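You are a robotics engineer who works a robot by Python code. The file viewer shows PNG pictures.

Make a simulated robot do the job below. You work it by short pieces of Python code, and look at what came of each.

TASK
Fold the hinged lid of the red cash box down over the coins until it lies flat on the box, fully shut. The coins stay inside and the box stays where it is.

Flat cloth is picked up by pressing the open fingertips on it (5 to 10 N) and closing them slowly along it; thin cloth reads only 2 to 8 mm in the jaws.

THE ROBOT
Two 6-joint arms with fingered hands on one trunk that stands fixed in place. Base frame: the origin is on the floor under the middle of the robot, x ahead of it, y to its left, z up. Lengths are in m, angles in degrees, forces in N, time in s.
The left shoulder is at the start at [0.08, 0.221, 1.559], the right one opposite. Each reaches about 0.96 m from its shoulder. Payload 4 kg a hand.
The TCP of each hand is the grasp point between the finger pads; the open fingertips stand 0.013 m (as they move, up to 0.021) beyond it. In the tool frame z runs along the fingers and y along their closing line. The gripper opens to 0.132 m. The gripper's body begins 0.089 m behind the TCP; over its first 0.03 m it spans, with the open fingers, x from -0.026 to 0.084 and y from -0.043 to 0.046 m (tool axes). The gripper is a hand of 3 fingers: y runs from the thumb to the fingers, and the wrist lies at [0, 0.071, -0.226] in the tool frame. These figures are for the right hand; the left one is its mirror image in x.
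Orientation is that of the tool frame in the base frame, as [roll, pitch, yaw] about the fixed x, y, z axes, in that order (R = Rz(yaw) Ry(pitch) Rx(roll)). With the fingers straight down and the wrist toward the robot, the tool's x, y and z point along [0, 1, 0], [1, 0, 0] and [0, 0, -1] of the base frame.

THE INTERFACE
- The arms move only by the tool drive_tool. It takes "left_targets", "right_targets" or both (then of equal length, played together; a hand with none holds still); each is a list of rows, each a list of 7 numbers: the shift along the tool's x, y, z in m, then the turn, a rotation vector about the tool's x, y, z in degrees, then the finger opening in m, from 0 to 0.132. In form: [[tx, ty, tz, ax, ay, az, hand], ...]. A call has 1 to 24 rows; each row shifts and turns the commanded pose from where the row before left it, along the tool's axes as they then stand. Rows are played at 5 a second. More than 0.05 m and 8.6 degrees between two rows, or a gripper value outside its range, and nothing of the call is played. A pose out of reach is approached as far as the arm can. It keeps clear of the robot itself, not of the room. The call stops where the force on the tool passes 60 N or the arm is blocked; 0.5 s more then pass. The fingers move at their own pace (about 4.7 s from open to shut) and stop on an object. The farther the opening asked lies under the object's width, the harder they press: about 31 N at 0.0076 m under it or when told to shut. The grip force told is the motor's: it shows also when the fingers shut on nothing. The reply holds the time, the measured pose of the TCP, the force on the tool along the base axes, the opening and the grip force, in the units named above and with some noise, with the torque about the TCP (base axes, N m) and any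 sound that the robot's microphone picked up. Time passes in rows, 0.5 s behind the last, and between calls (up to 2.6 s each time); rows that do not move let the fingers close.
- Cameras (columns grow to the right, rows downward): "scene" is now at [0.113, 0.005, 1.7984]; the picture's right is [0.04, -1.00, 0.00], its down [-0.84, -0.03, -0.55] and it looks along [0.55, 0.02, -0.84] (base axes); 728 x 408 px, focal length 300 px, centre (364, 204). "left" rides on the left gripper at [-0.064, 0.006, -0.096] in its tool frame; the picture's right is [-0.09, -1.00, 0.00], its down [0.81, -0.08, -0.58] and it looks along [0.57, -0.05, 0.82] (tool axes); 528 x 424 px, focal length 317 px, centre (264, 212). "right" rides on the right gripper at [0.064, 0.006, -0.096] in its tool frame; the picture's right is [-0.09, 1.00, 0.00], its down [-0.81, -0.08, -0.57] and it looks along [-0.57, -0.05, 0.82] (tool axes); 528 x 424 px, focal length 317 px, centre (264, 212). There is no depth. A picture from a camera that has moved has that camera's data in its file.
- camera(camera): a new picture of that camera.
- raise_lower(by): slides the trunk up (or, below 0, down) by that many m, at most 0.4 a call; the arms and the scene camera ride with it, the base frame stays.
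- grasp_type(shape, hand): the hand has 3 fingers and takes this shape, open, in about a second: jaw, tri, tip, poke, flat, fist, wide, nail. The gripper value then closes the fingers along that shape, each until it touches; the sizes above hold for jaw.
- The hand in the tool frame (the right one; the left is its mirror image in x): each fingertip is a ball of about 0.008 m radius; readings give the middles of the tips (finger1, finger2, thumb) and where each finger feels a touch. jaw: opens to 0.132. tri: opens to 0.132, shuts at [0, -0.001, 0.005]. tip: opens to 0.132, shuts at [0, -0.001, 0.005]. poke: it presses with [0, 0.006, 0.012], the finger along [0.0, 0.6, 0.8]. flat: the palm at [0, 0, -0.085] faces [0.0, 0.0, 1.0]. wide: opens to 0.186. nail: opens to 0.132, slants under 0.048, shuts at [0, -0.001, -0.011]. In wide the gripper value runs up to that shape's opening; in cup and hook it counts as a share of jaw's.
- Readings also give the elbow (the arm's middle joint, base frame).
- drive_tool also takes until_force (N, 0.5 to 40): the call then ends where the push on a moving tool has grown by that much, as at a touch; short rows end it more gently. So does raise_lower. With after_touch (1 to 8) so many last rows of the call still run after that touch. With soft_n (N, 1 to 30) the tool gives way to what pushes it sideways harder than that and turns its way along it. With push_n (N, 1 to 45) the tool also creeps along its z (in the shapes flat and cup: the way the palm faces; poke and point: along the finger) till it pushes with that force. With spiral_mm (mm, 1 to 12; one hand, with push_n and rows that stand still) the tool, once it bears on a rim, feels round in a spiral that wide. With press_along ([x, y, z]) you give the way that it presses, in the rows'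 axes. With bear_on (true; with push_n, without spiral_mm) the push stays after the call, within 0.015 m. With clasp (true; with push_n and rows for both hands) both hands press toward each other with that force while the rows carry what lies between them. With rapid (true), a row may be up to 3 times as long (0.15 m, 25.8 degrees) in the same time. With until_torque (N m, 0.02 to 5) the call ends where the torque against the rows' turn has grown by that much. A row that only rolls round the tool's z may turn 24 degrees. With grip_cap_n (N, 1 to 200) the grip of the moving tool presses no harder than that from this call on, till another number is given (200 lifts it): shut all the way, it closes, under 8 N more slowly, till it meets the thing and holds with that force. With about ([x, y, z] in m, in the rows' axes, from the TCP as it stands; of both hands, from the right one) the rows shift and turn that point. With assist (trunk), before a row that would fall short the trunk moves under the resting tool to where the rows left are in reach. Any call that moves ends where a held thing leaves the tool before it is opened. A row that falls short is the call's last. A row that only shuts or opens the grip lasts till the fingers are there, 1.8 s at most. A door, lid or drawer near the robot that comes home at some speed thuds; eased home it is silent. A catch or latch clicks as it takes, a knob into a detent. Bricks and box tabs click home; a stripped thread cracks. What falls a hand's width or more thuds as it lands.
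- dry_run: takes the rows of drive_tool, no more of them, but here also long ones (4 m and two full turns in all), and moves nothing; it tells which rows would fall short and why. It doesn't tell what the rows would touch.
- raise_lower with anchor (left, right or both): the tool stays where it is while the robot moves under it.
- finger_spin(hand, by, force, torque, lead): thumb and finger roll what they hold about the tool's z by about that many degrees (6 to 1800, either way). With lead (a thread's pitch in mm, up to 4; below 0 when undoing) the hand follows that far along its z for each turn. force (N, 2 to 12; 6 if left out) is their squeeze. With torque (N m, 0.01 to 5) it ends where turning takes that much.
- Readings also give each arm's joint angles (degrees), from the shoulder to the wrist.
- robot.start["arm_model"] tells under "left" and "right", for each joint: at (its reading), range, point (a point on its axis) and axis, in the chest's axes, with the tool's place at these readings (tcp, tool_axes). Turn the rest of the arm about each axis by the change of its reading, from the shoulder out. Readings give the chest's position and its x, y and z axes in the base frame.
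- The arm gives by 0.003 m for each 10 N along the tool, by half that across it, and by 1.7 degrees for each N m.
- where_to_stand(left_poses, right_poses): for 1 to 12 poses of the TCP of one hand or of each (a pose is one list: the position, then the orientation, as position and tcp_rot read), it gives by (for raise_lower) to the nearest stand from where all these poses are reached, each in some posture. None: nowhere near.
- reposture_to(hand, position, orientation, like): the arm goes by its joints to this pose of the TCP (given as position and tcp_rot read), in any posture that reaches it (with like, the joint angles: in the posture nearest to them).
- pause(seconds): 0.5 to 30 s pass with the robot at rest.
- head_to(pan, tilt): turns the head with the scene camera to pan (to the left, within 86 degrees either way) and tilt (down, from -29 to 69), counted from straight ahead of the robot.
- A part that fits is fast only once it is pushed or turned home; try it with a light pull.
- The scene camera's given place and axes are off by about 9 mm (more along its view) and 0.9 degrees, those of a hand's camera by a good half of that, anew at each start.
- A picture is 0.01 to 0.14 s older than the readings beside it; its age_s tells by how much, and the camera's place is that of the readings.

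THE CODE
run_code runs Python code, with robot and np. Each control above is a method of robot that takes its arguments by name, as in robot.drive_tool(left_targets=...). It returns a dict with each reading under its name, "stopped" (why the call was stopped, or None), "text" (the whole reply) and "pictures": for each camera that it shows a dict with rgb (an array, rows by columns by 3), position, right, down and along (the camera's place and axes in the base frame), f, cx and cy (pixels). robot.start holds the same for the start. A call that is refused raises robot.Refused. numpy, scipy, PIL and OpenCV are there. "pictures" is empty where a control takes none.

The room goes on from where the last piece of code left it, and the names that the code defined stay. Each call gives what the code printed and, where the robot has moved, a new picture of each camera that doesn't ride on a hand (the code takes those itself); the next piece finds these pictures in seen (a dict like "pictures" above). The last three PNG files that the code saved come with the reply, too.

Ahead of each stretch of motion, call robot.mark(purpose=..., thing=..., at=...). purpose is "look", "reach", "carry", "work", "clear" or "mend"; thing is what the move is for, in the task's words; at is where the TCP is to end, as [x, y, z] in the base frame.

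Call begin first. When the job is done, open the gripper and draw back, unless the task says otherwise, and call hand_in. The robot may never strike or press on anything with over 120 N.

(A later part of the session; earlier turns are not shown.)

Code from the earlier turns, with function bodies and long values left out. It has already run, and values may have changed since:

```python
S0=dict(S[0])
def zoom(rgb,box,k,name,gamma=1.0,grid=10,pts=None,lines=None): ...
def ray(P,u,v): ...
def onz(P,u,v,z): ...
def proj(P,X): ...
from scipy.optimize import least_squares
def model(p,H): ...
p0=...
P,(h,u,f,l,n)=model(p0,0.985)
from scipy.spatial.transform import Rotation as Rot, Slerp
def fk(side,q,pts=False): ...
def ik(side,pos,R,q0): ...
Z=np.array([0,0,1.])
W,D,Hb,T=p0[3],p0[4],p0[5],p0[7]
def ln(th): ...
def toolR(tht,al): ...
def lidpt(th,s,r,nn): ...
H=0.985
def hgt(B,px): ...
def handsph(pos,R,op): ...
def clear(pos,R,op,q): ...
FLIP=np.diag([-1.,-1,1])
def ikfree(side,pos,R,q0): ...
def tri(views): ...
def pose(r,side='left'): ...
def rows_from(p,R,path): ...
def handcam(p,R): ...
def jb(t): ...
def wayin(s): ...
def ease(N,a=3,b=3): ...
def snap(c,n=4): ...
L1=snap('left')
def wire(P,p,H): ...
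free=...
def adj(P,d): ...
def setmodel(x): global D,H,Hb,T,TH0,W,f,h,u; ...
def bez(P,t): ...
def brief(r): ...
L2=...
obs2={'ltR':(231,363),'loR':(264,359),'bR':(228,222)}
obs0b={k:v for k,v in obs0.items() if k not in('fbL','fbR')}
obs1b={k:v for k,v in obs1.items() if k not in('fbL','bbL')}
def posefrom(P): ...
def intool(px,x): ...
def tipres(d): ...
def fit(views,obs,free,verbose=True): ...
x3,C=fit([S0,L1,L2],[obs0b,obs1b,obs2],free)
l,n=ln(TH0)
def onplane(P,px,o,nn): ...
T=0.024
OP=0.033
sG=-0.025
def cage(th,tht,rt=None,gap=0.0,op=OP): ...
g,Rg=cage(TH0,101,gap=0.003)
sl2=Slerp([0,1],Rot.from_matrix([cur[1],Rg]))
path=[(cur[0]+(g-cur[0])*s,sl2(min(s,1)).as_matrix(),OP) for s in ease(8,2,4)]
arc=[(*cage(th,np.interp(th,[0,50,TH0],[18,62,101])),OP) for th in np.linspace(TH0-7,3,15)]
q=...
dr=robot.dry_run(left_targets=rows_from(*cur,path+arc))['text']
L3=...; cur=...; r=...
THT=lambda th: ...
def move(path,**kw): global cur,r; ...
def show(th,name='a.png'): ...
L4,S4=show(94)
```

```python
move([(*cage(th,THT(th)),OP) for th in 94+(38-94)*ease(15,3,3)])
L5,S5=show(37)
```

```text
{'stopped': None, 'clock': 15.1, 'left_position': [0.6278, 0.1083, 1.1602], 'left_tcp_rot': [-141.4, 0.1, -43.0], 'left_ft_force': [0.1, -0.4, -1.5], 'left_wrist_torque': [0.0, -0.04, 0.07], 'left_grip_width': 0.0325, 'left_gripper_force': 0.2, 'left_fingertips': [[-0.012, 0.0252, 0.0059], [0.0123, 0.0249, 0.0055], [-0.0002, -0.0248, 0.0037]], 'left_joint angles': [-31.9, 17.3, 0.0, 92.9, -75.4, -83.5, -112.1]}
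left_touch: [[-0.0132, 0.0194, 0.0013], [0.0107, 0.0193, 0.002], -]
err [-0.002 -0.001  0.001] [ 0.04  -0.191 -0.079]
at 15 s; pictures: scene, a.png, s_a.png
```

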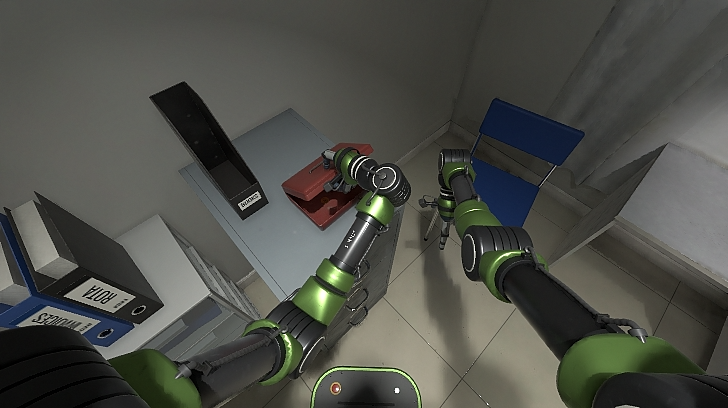

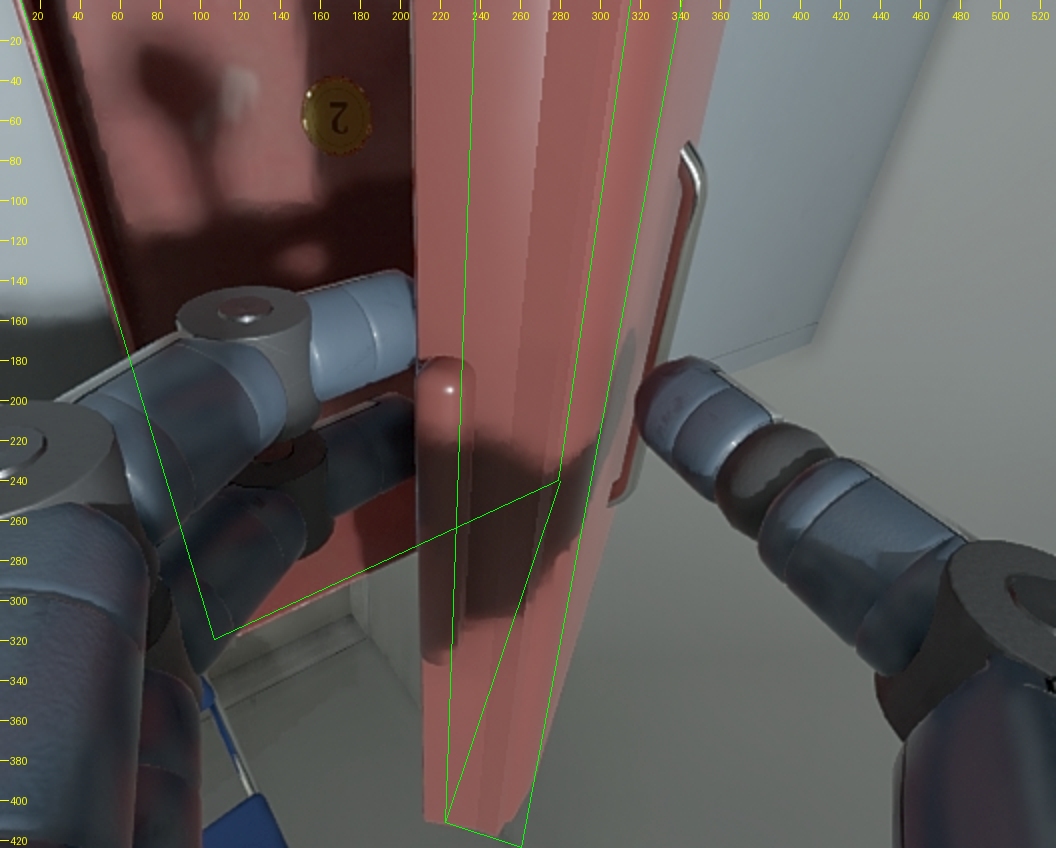

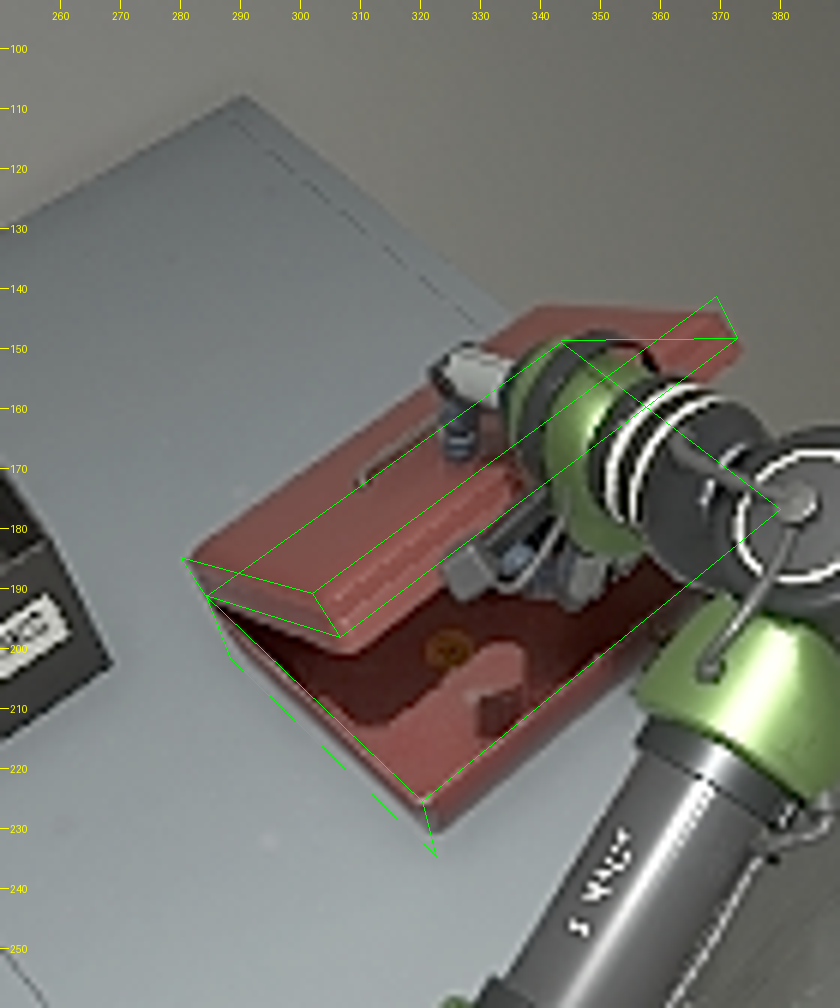

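```python
pm,Rm=pose(r); print(posefrom(L5)[0]-cur[0],posefrom(L4)[0]-cage(94,THT(94))[0], posefrom(L3)[0]-g)
def polar(X):
    X=X-h; return np.round([X@u,np.hypot(X@f,X[2]),np.degrees(np.arctan2(X[2],X@f))],4).tolist()
pm,Rm=posefrom(L5)
for t in [[-0.0132,0.0194,0.0013],[0.0107,0.0193,0.002]]+r['left_fingertips']: print(t,polar(pm+Rm@np.array(t)))
free['c1'].update({3:(154.5,41),4:(158,41.5),5:(168.5,57.5)}); free['c2'].update({3:(163.7,131.5),4:(166.5,134)}); free['cab'][5]=(405.5,170.5)
x4,C=fit([S0,L1,L2,L3,L4,L5],[obs0b,obs1b,obs2,{},{},{}],free)
old=(h.copy(),D); setmodel(x4); T=0.024; print(old,h,D)
for t in [[-0.0132,0.0194,0.0013],[0.0107,0.0193,0.002]]+r['left_fingertips']: print(t,polar(pm+Rm@np.array(t)))
p=x4[:8].copy(); p[6]=34.3
zoom(L5['rgb'],(0,0,528,424),2,'a.png',0.7,20,lines=wire(C[5],p,H))
zoom(L5['rgb'],(0,0,160,200),5,'b.png',0.7,20,lines=wire(C[5],p,H))
zoom(L5['rgb'],(140,120,340,424),4,'c.png',0.7,20)
```

```text
[-0.002 -0.001  0.003] [-0.001 -0.001  0.001] [-0.002  0.     0.001]
[-0.0132, 0.0194, 0.0013] [-0.0387, 0.1707, 34.6242]
[0.0107, 0.0193, 0.002] [-0.0148, 0.17, 34.5797]
[-0.012, 0.0252, 0.0059] [-0.0375, 0.1682, 32.2778]
[0.0123, 0.0249, 0.0055] [-0.0132, 0.1684, 32.4094]
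[-0.0002, -0.0248, 0.0037] [-0.0257, 0.1611, 49.59]
box [0.7319, 0.1832, -43.2338, 0.2457, 0.1679, 0.0566, 105.3202, 0.0233, 0.9952] 
sd [0.001 0.001 0.281 0.002 0.001 0.004 0.462 0.001 0.004] 
cams [-0.002 -0.004  0.006 -0.219  0.089  0.571 -0.001  0.     0.01   0.351  0.033  0.289] cost 19.89670441869741 93
(array([0.733, 0.183, 1.051]), np.float64(0.1700722922108772)) [0.732 0.183 1.052] 0.16988405341915236
[-0.0132, 0.0194, 0.0013] [-0.0379, 0.1703, 34.5818]
[0.0107, 0.0193, 0.002] [-0.014, 0.1695, 34.5412]
[-0.012, 0.0252, 0.0059] [-0.0367, 0.1677, 32.2283]
[0.0123, 0.0249, 0.0055] [-0.0124, 0.1679, 32.3645]
[-0.0002, -0.0248, 0.0037] [-0.025, 0.1606, 49.594]
at 15 s; pictures: a.png, b.png, c.png
```

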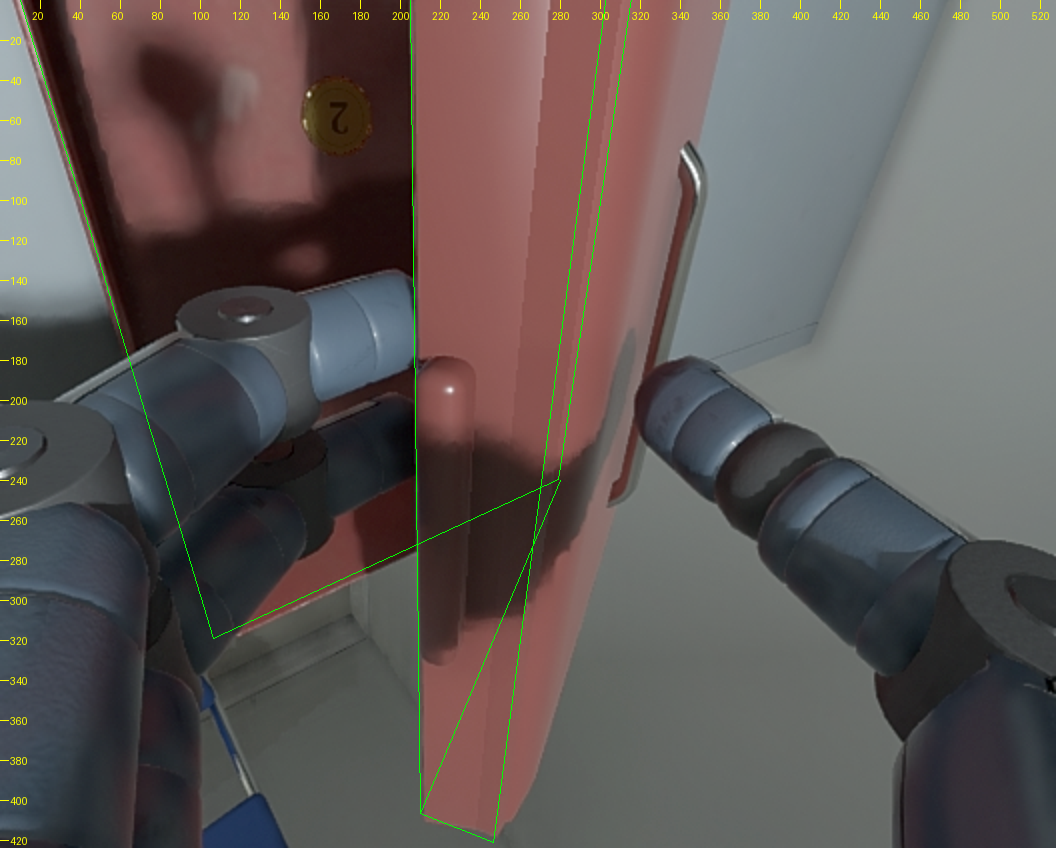

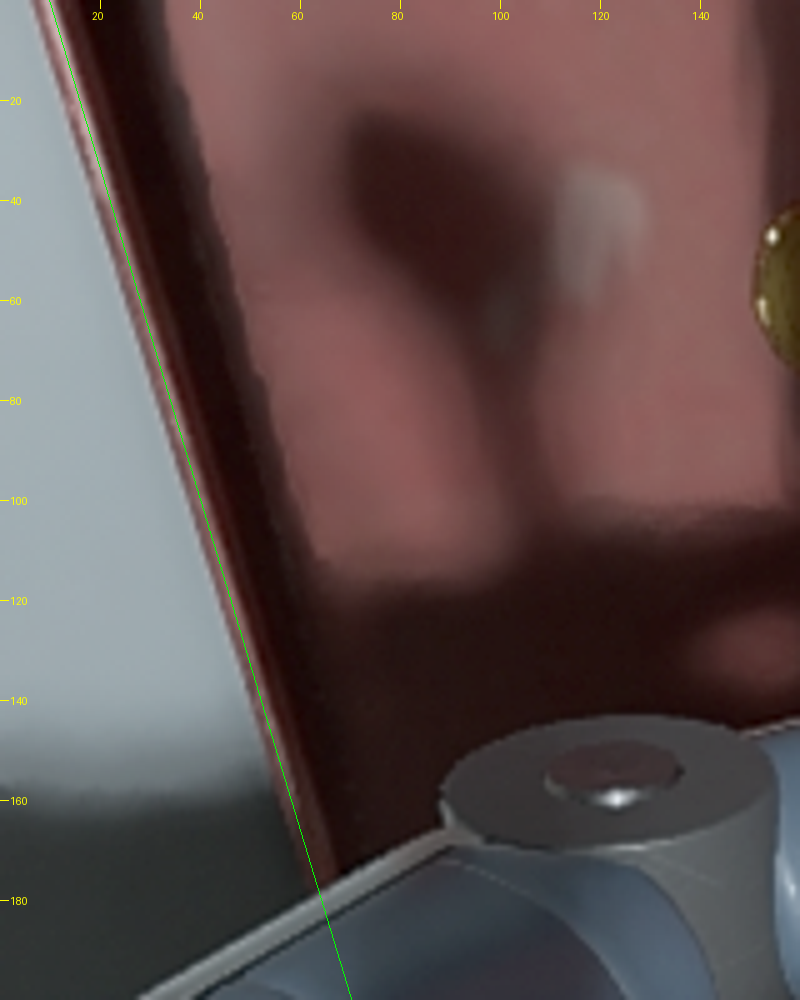

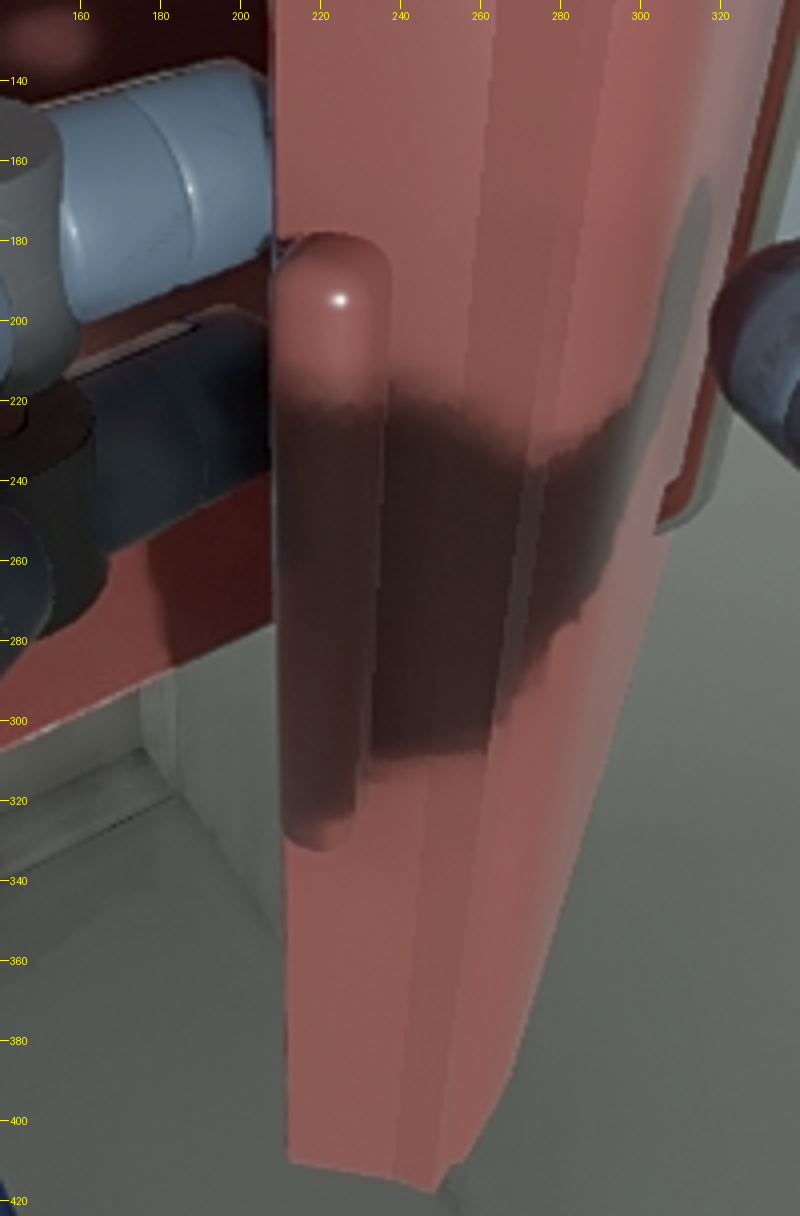

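```python
def inlid(P,th):
    l,n=ln(th); M=np.array([u,l,n]); Q=dict(P); Q['position']=M@(P['position']-h)
    for k in ['right','down','along']: Q[k]=M@P[k]
    return Q
V=[inlid(C[1],TH0),inlid(C[2],TH0),inlid(C[3],TH0),inlid(C[5],34.5)]
print(tri(list(zip(V,[(268,337),(255,180),(262,222),(222.5,193)]))),tri(list(zip(V,[(254,373),(247,281),(248,356),(220.5,323)]))))
OFF=np.array([-0.0017,-0.001,0.0012])
def tipat(ff,zz,tht):
    R=toolR(tht,90)@FLIP
    return h+sG*u+ff*f+zz*Z-R@np.array([0,0.025,0.0056])-OFF,R
rimz=0.0
ss=ease(13,3,5)
path=[]
for s in ss:
    a=np.radians(32+(4.8-32)*s); rr_=0.1672+(0.1725-0.1672)*s
    path.append((*tipat(rr_*np.cos(a),rr_*np.sin(a),THT(38)+(21-THT(38))*s),OP))
print(tipat(0.1672*np.cos(np.radians(32)),0.1672*np.sin(np.radians(32)),THT(38))[0]-cur[0])
dr=robot.dry_run(left_targets=rows_from(*cur,path+[(*tipat(0.183,-0.012,20),OP)]))['text']; print(dr)
if 'every row' in dr:
    robot.mark(purpose='work',thing='lid of the red cash box',at=[float(x) for x in tipat(0.183,-0.012,20)[0]])
    move(path)
    L6,S6=show(7.2)
    pm,Rm=posefrom(L6)
    for t in r['left_fingertips']:
        X=pm+Rm@np.array(t)-h; print(round(X@u,4),round(X@f,4),round(X[2],4))
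    print(r.get('left_touch'))
```

```text
(array([-0.031,  0.174,  0.005]), [array([ 1. , -1.7]), array([0.6, 2.5]), array([-0.3,  0.9]), array([-3.8, -1.2])]) (array([0.034, 0.174, 0.006]), [array([ 0.1, -0.8]), array([0.5, 1.6]), array([ 1.3, -1.7]), array([-2.5,  0.3])])
[-0.  0.  0.]
every row is in reach
left fingertips at the last pose, as now bent (base frame): [[0.58, 0.076, 1.039], [0.597, 0.059, 1.039], [0.599, 0.078, 1.087]]
{'stopped': None, 'clock': 18.2, 'left_position': [0.598, 0.0766, 1.0893], 'left_tcp_rot': [-111.1, 0.0, -43.1], 'left_ft_force': [-0.6, 0.5, -2.7], 'left_wrist_torque': [0.02, 0.0, 0.01], 'left_grip_width': 0.032, 'left_gripper_force': 0.0, 'left_fingertips': [[-0.0119, 0.0258, 0.0049], [0.0123, 0.0249, 0.0055], [-0.0002, -0.0248, 0.0037]], 'left_joint angles': [-41.7, 17.0, 0.0, 61.8, -108.8, -92.4, -78.8]}
left_touch: [[-0.0122, 0.018, 0.0051], [0.0119, 0.0179, 0.0046], -]
err [-0.002 -0.002 -0.001] [-0.1   -0.125 -0.048]
-0.0371 0.1739 0.012
-0.0129 0.173 0.0126
-0.0254 0.1567 0.0596
[[-0.0122, 0.018, 0.0051], [0.0119, 0.0179, 0.0046], None]
at 18 s; pictures: scene, a.png, s_a.png
```

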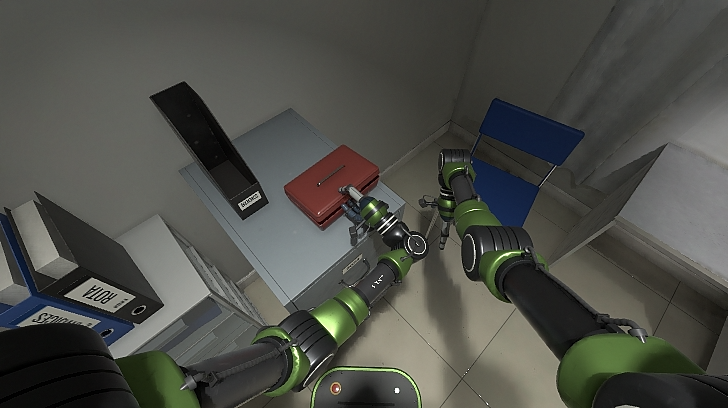

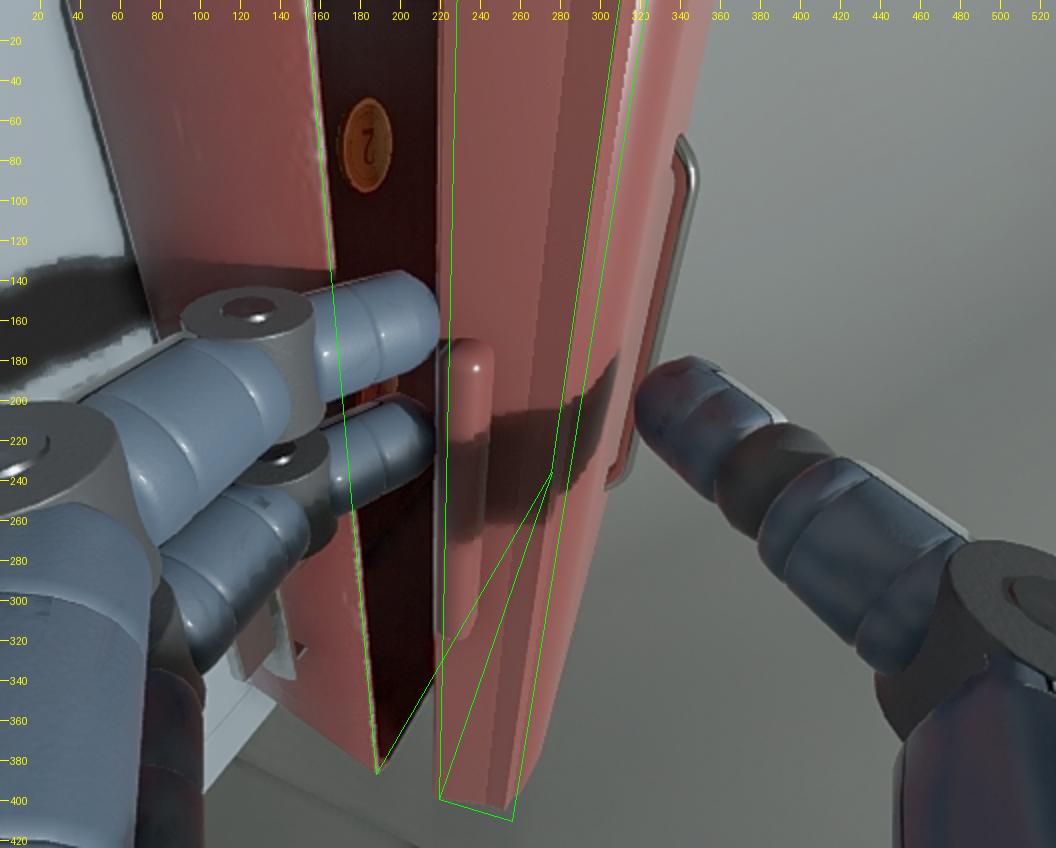

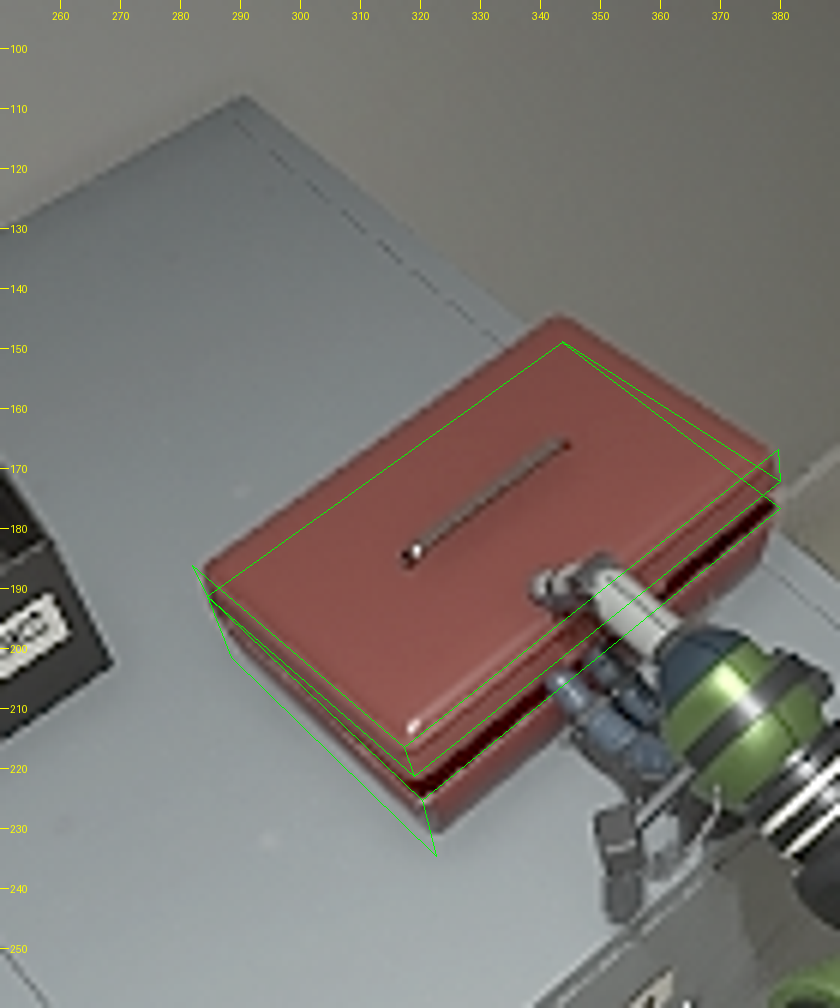

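```python
wp=[(0.1748,0.0103),(0.1766,0.008),(0.1783,0.0056),(0.1795,0.003),(0.1801,0.0005),(0.1803,-0.002),(0.1803,-0.0045),(0.1803,-0.007),(0.1805,-0.009)]
base=cur
move([(base[0]+(a-0.1735)*f+(b-0.0123)*Z,base[1],OP) for a,b in wp],until_force=8)
print(r['text'])
L7,S7=show(0)
zoom(L7['rgb'],(0,0,528,424),2,'b.png',0.8,20)
```

```text
{'stopped': None, 'clock': 20.7, 'left_position': [0.5931, 0.0718, 1.0688], 'left_tcp_rot': [-111.2, 0.0, -43.2], 'left_ft_force': [-0.1, 0.0, 0.5], 'left_wrist_torque': [0.01, -0.03, -0.01], 'left_grip_width': 0.0326, 'left_gripper_force': 0.1, 'left_fingertips': [[-0.0124, 0.0271, 0.0059], [0.0116, 0.0244, 0.0053], [-0.0002, -0.0248, 0.0037]], 'left_joint angles': [-42.5, 18.3, 0.0, 56.4, -108.3, -94.4, -75.1]}
heard: click
err [-0.002 -0.002 -0.   ] [-0.2   -0.032 -0.012]
clock: 20.7
left_position: [0.5931, 0.0718, 1.0688]
left_tcp_rot: [-111.2, 0.0, -43.2]
left_ft_force: [-0.1, 0.0, 0.5]
left_wrist_torque: [0.01, -0.03, -0.01]
left_grip_width: 0.0326
left_gripper_force: 0.1
left_shape: jaw
left_fingertips: [[-0.0124, 0.0271, 0.0059], [0.0116, 0.0244, 0.0053], [-0.0002, -0.0248, 0.0037]]
left_joint angles: [-42.5, 18.3, 0.0, 56.4, -108.3, -94.4, -75.1]
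left_elbow: [0.1944, 0.1151, 1.2158]
right_position: [0.6018, -0.2207, 0.9427]
right_tcp_rot: [-179.9, 0.0, 90.0]
right_ft_force: [-0.1, 0.0, 0.5]
right_wrist_torque: [0.01, -0.01, 0.02]
right_grip_width: 0.1319
right_gripper_force: 0.0
right_shape: jaw
right_fingertips: [[0.0115, 0.0742, 0.0055], [-0.0118, 0.0742, 0.0056], [0.0005, -0.0746, 0.0039]]
right_joint angles: [0.0, 39.1, 0.0, 36.6, 0.0, -115.6, 0.0]
right_elbow: [0.3465, -0.222, 1.2912]
left joints allow a turn about the tool's z of: [80.0, -40.0]
trunk travel left (down, up): [-0.811, 0.029]
chest position: [0.0053, -0.0005, 1.5587]
chest axes: [[1.0, 0.0001, -0.0032], [-0.0001, 1.0, 0.0005], [0.0032, -0.0005, 1.0]]
head pan, tilt: [2.3, 56.6]
heard: click
at 21 s; pictures: scene, a.png, s_a.png, b.png
```

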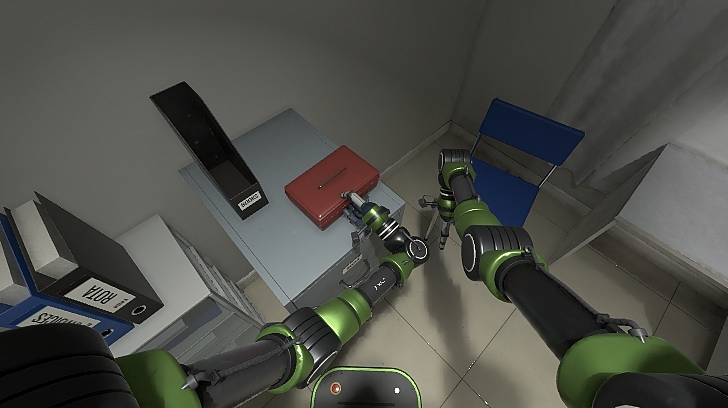

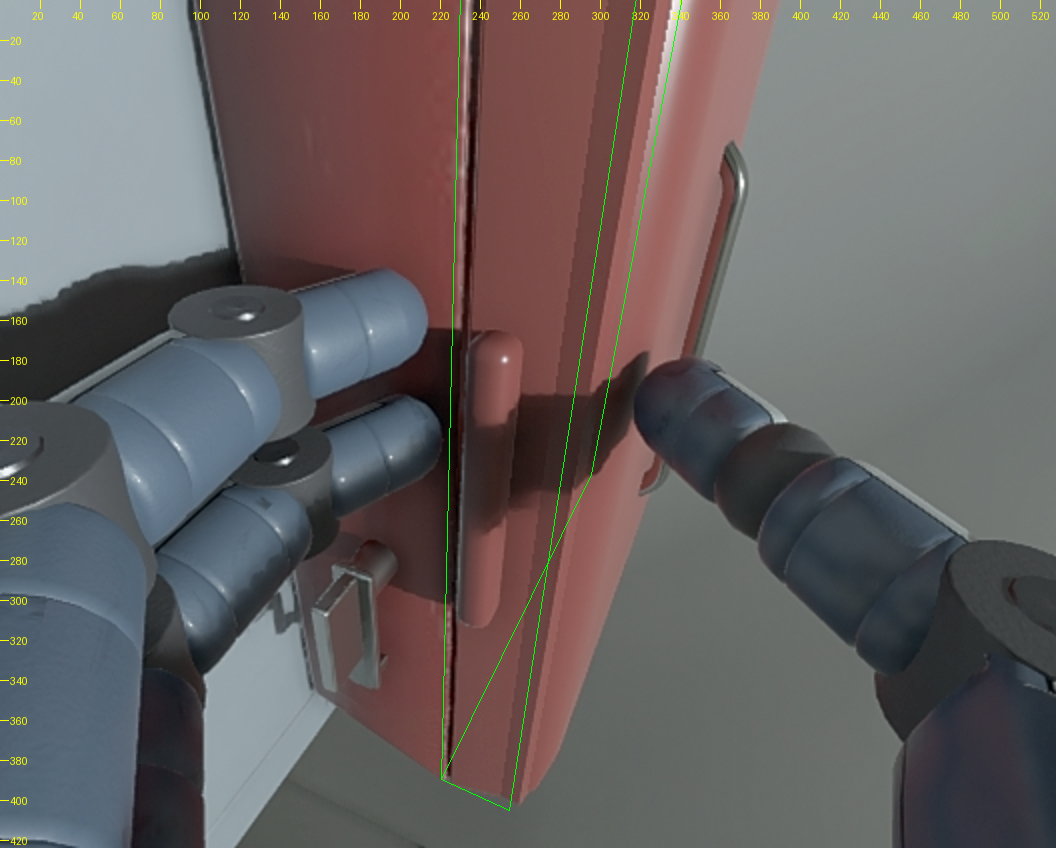

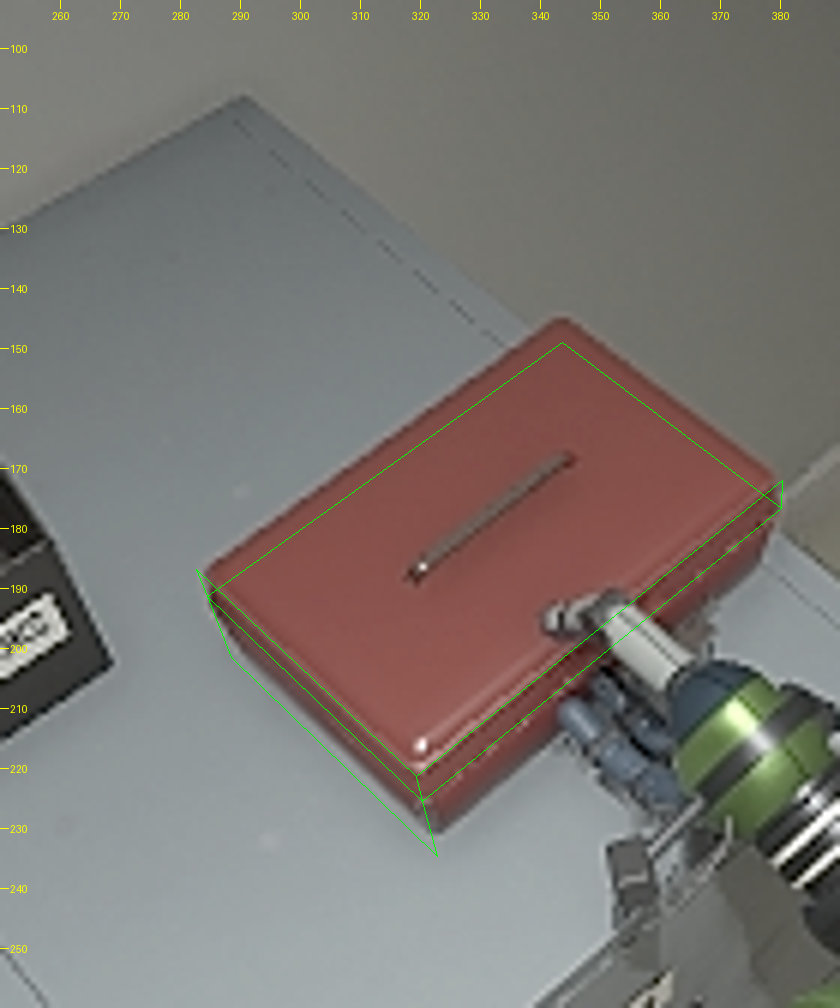

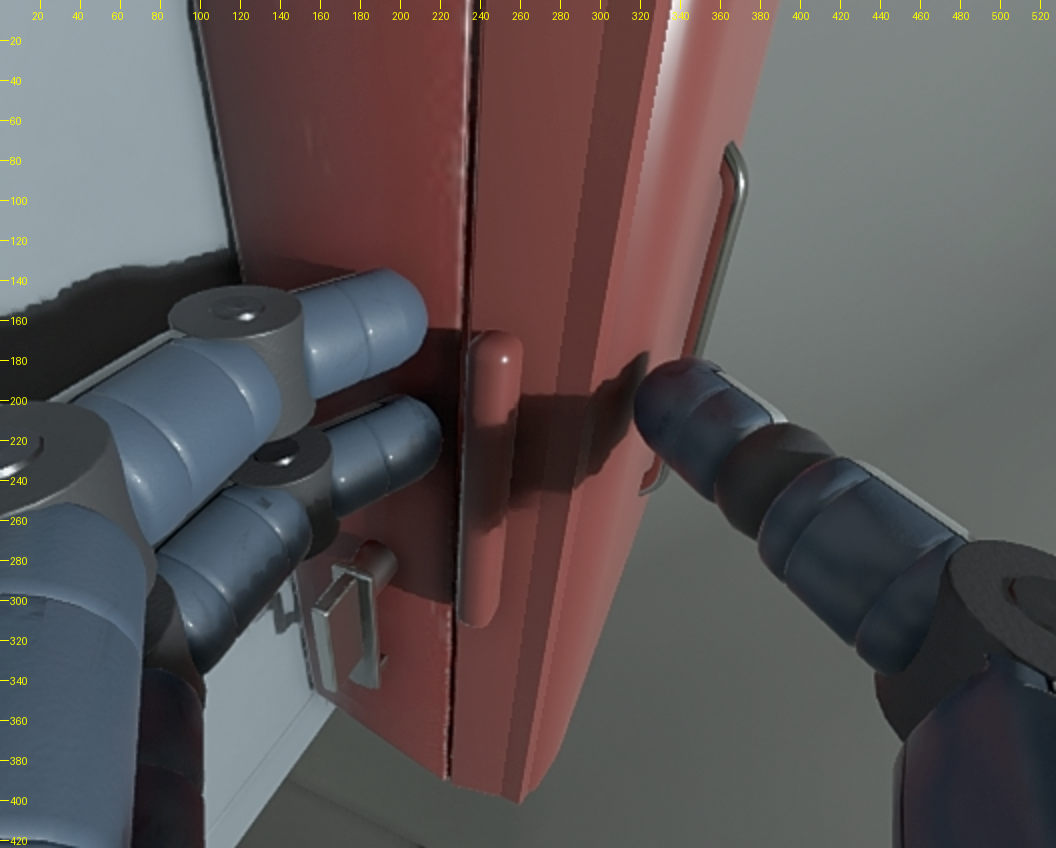

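```python
p_=cur[0]; end=p_+0.06*f-0.11*u+0.11*Z
ctl=[p_,p_+0.05*f+0.008*Z,p_+0.06*f-0.05*u+0.06*Z,end]
sl3=Slerp([0,1],Rot.from_matrix([cur[1],Rot.from_rotvec(Z*np.radians(-12)).as_matrix()@cur[1]]))
ss=ease(16,4,4)
path=[(bez(ctl,s),sl3(min(1,s)).as_matrix(),OP if i<1 else 0.132) for i,s in enumerate(ss)]
q=r['left_joint angles']; JR=fk('right',r['right_joint angles'],True)[2]; dm=[]
for p,R,op in path:
    q,e=ikfree('left',p,R,q); w=fk('left',q,True)[2][5]
    dm.append(min(np.linalg.norm(w-(JR[3]*(1-t)+JR[5]*t)) for t in np.linspace(0,1,10)))
print(np.round(dm,3),np.round(q))
dr=robot.dry_run(left_targets=rows_from(*cur,path))['text']; print(dr)
if 'every row' in dr and min(dm)>0.17:
    robot.mark(purpose='clear',thing='lid of the red cash box',at=[float(x) for x in end])
    move(path)
    L8,S8=show(0)
    zoom(L8['rgb'],(0,0,528,424),2,'b.png',0.8,20)
```

```text
[0.203 0.202 0.201 0.2   0.199 0.199 0.198 0.198 0.2   0.201 0.204 0.208 0.213 0.218 0.222 0.224] [ -51.   -9.    0.  108. -108.  -84.  -97.]
every row is in reach
left fingertips at the last pose, as now bent (base frame): [[0.462, 0.112, 1.153], [0.476, 0.092, 1.156], [0.483, 0.112, 1.203]]
{'stopped': None, 'clock': 24.4, 'left_position': [0.4726, 0.1041, 1.1823], 'left_tcp_rot': [-111.3, 0.0, -55.0], 'left_ft_force': [-0.2, 0.7, 0.7], 'left_wrist_torque': [0.0, 0.04, 0.0], 'left_grip_width': 0.1315, 'left_gripper_force': 0.1, 'left_fingertips': [[-0.0119, 0.0734, 0.0057], [0.0123, 0.0733, 0.0046], [0.0003, -0.0742, 0.0041]], 'left_joint angles': [-52.0, -9.5, 0.0, 108.5, -108.2, -84.4, -97.6]}
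err [-0.002 -0.001  0.003] [-0.3   -0.218 -0.084]
at 24 s; pictures: scene, a.png, s_a.png, b.png
```

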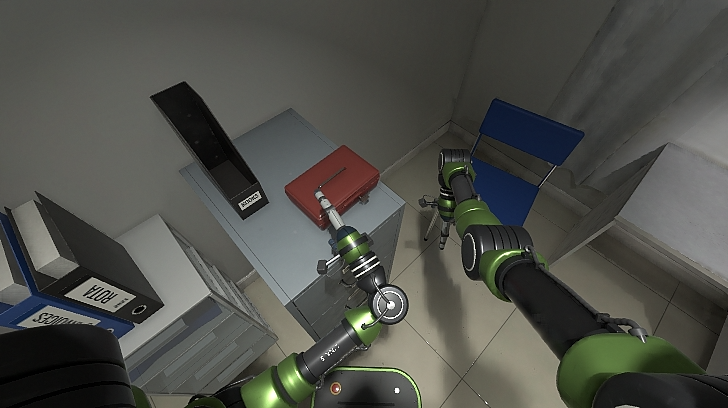

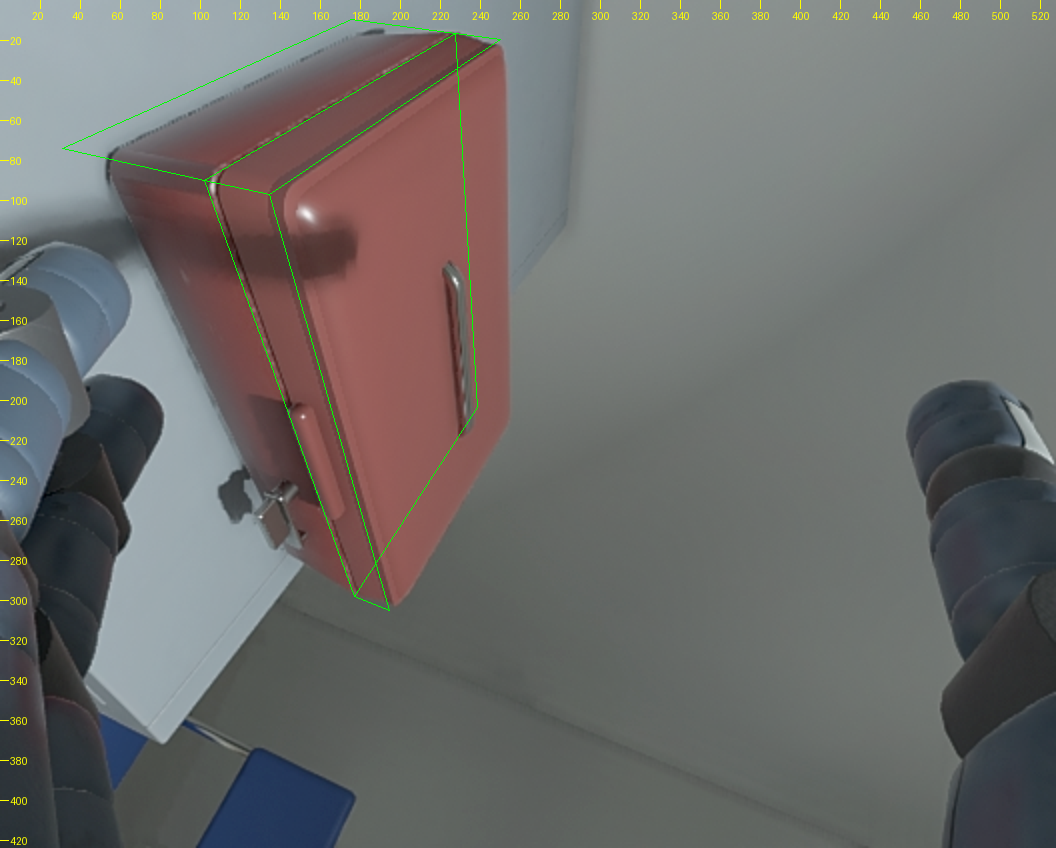

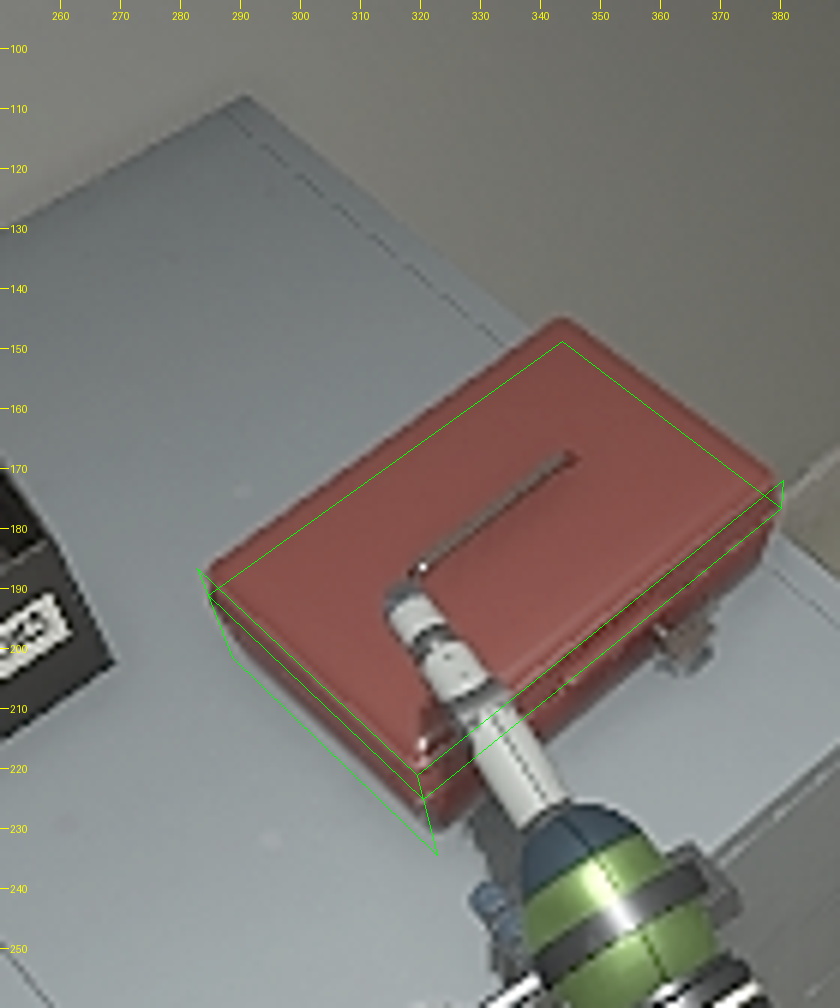

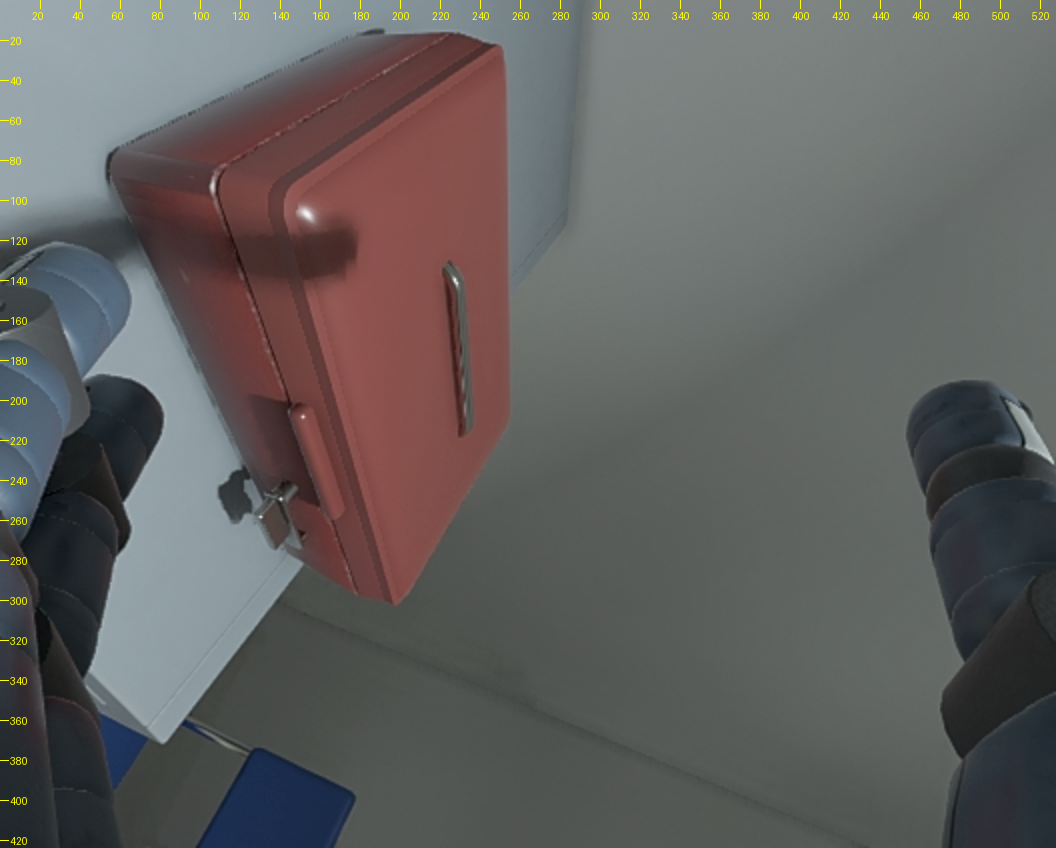

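Request:
hand_in()

```text
Handed in.
```

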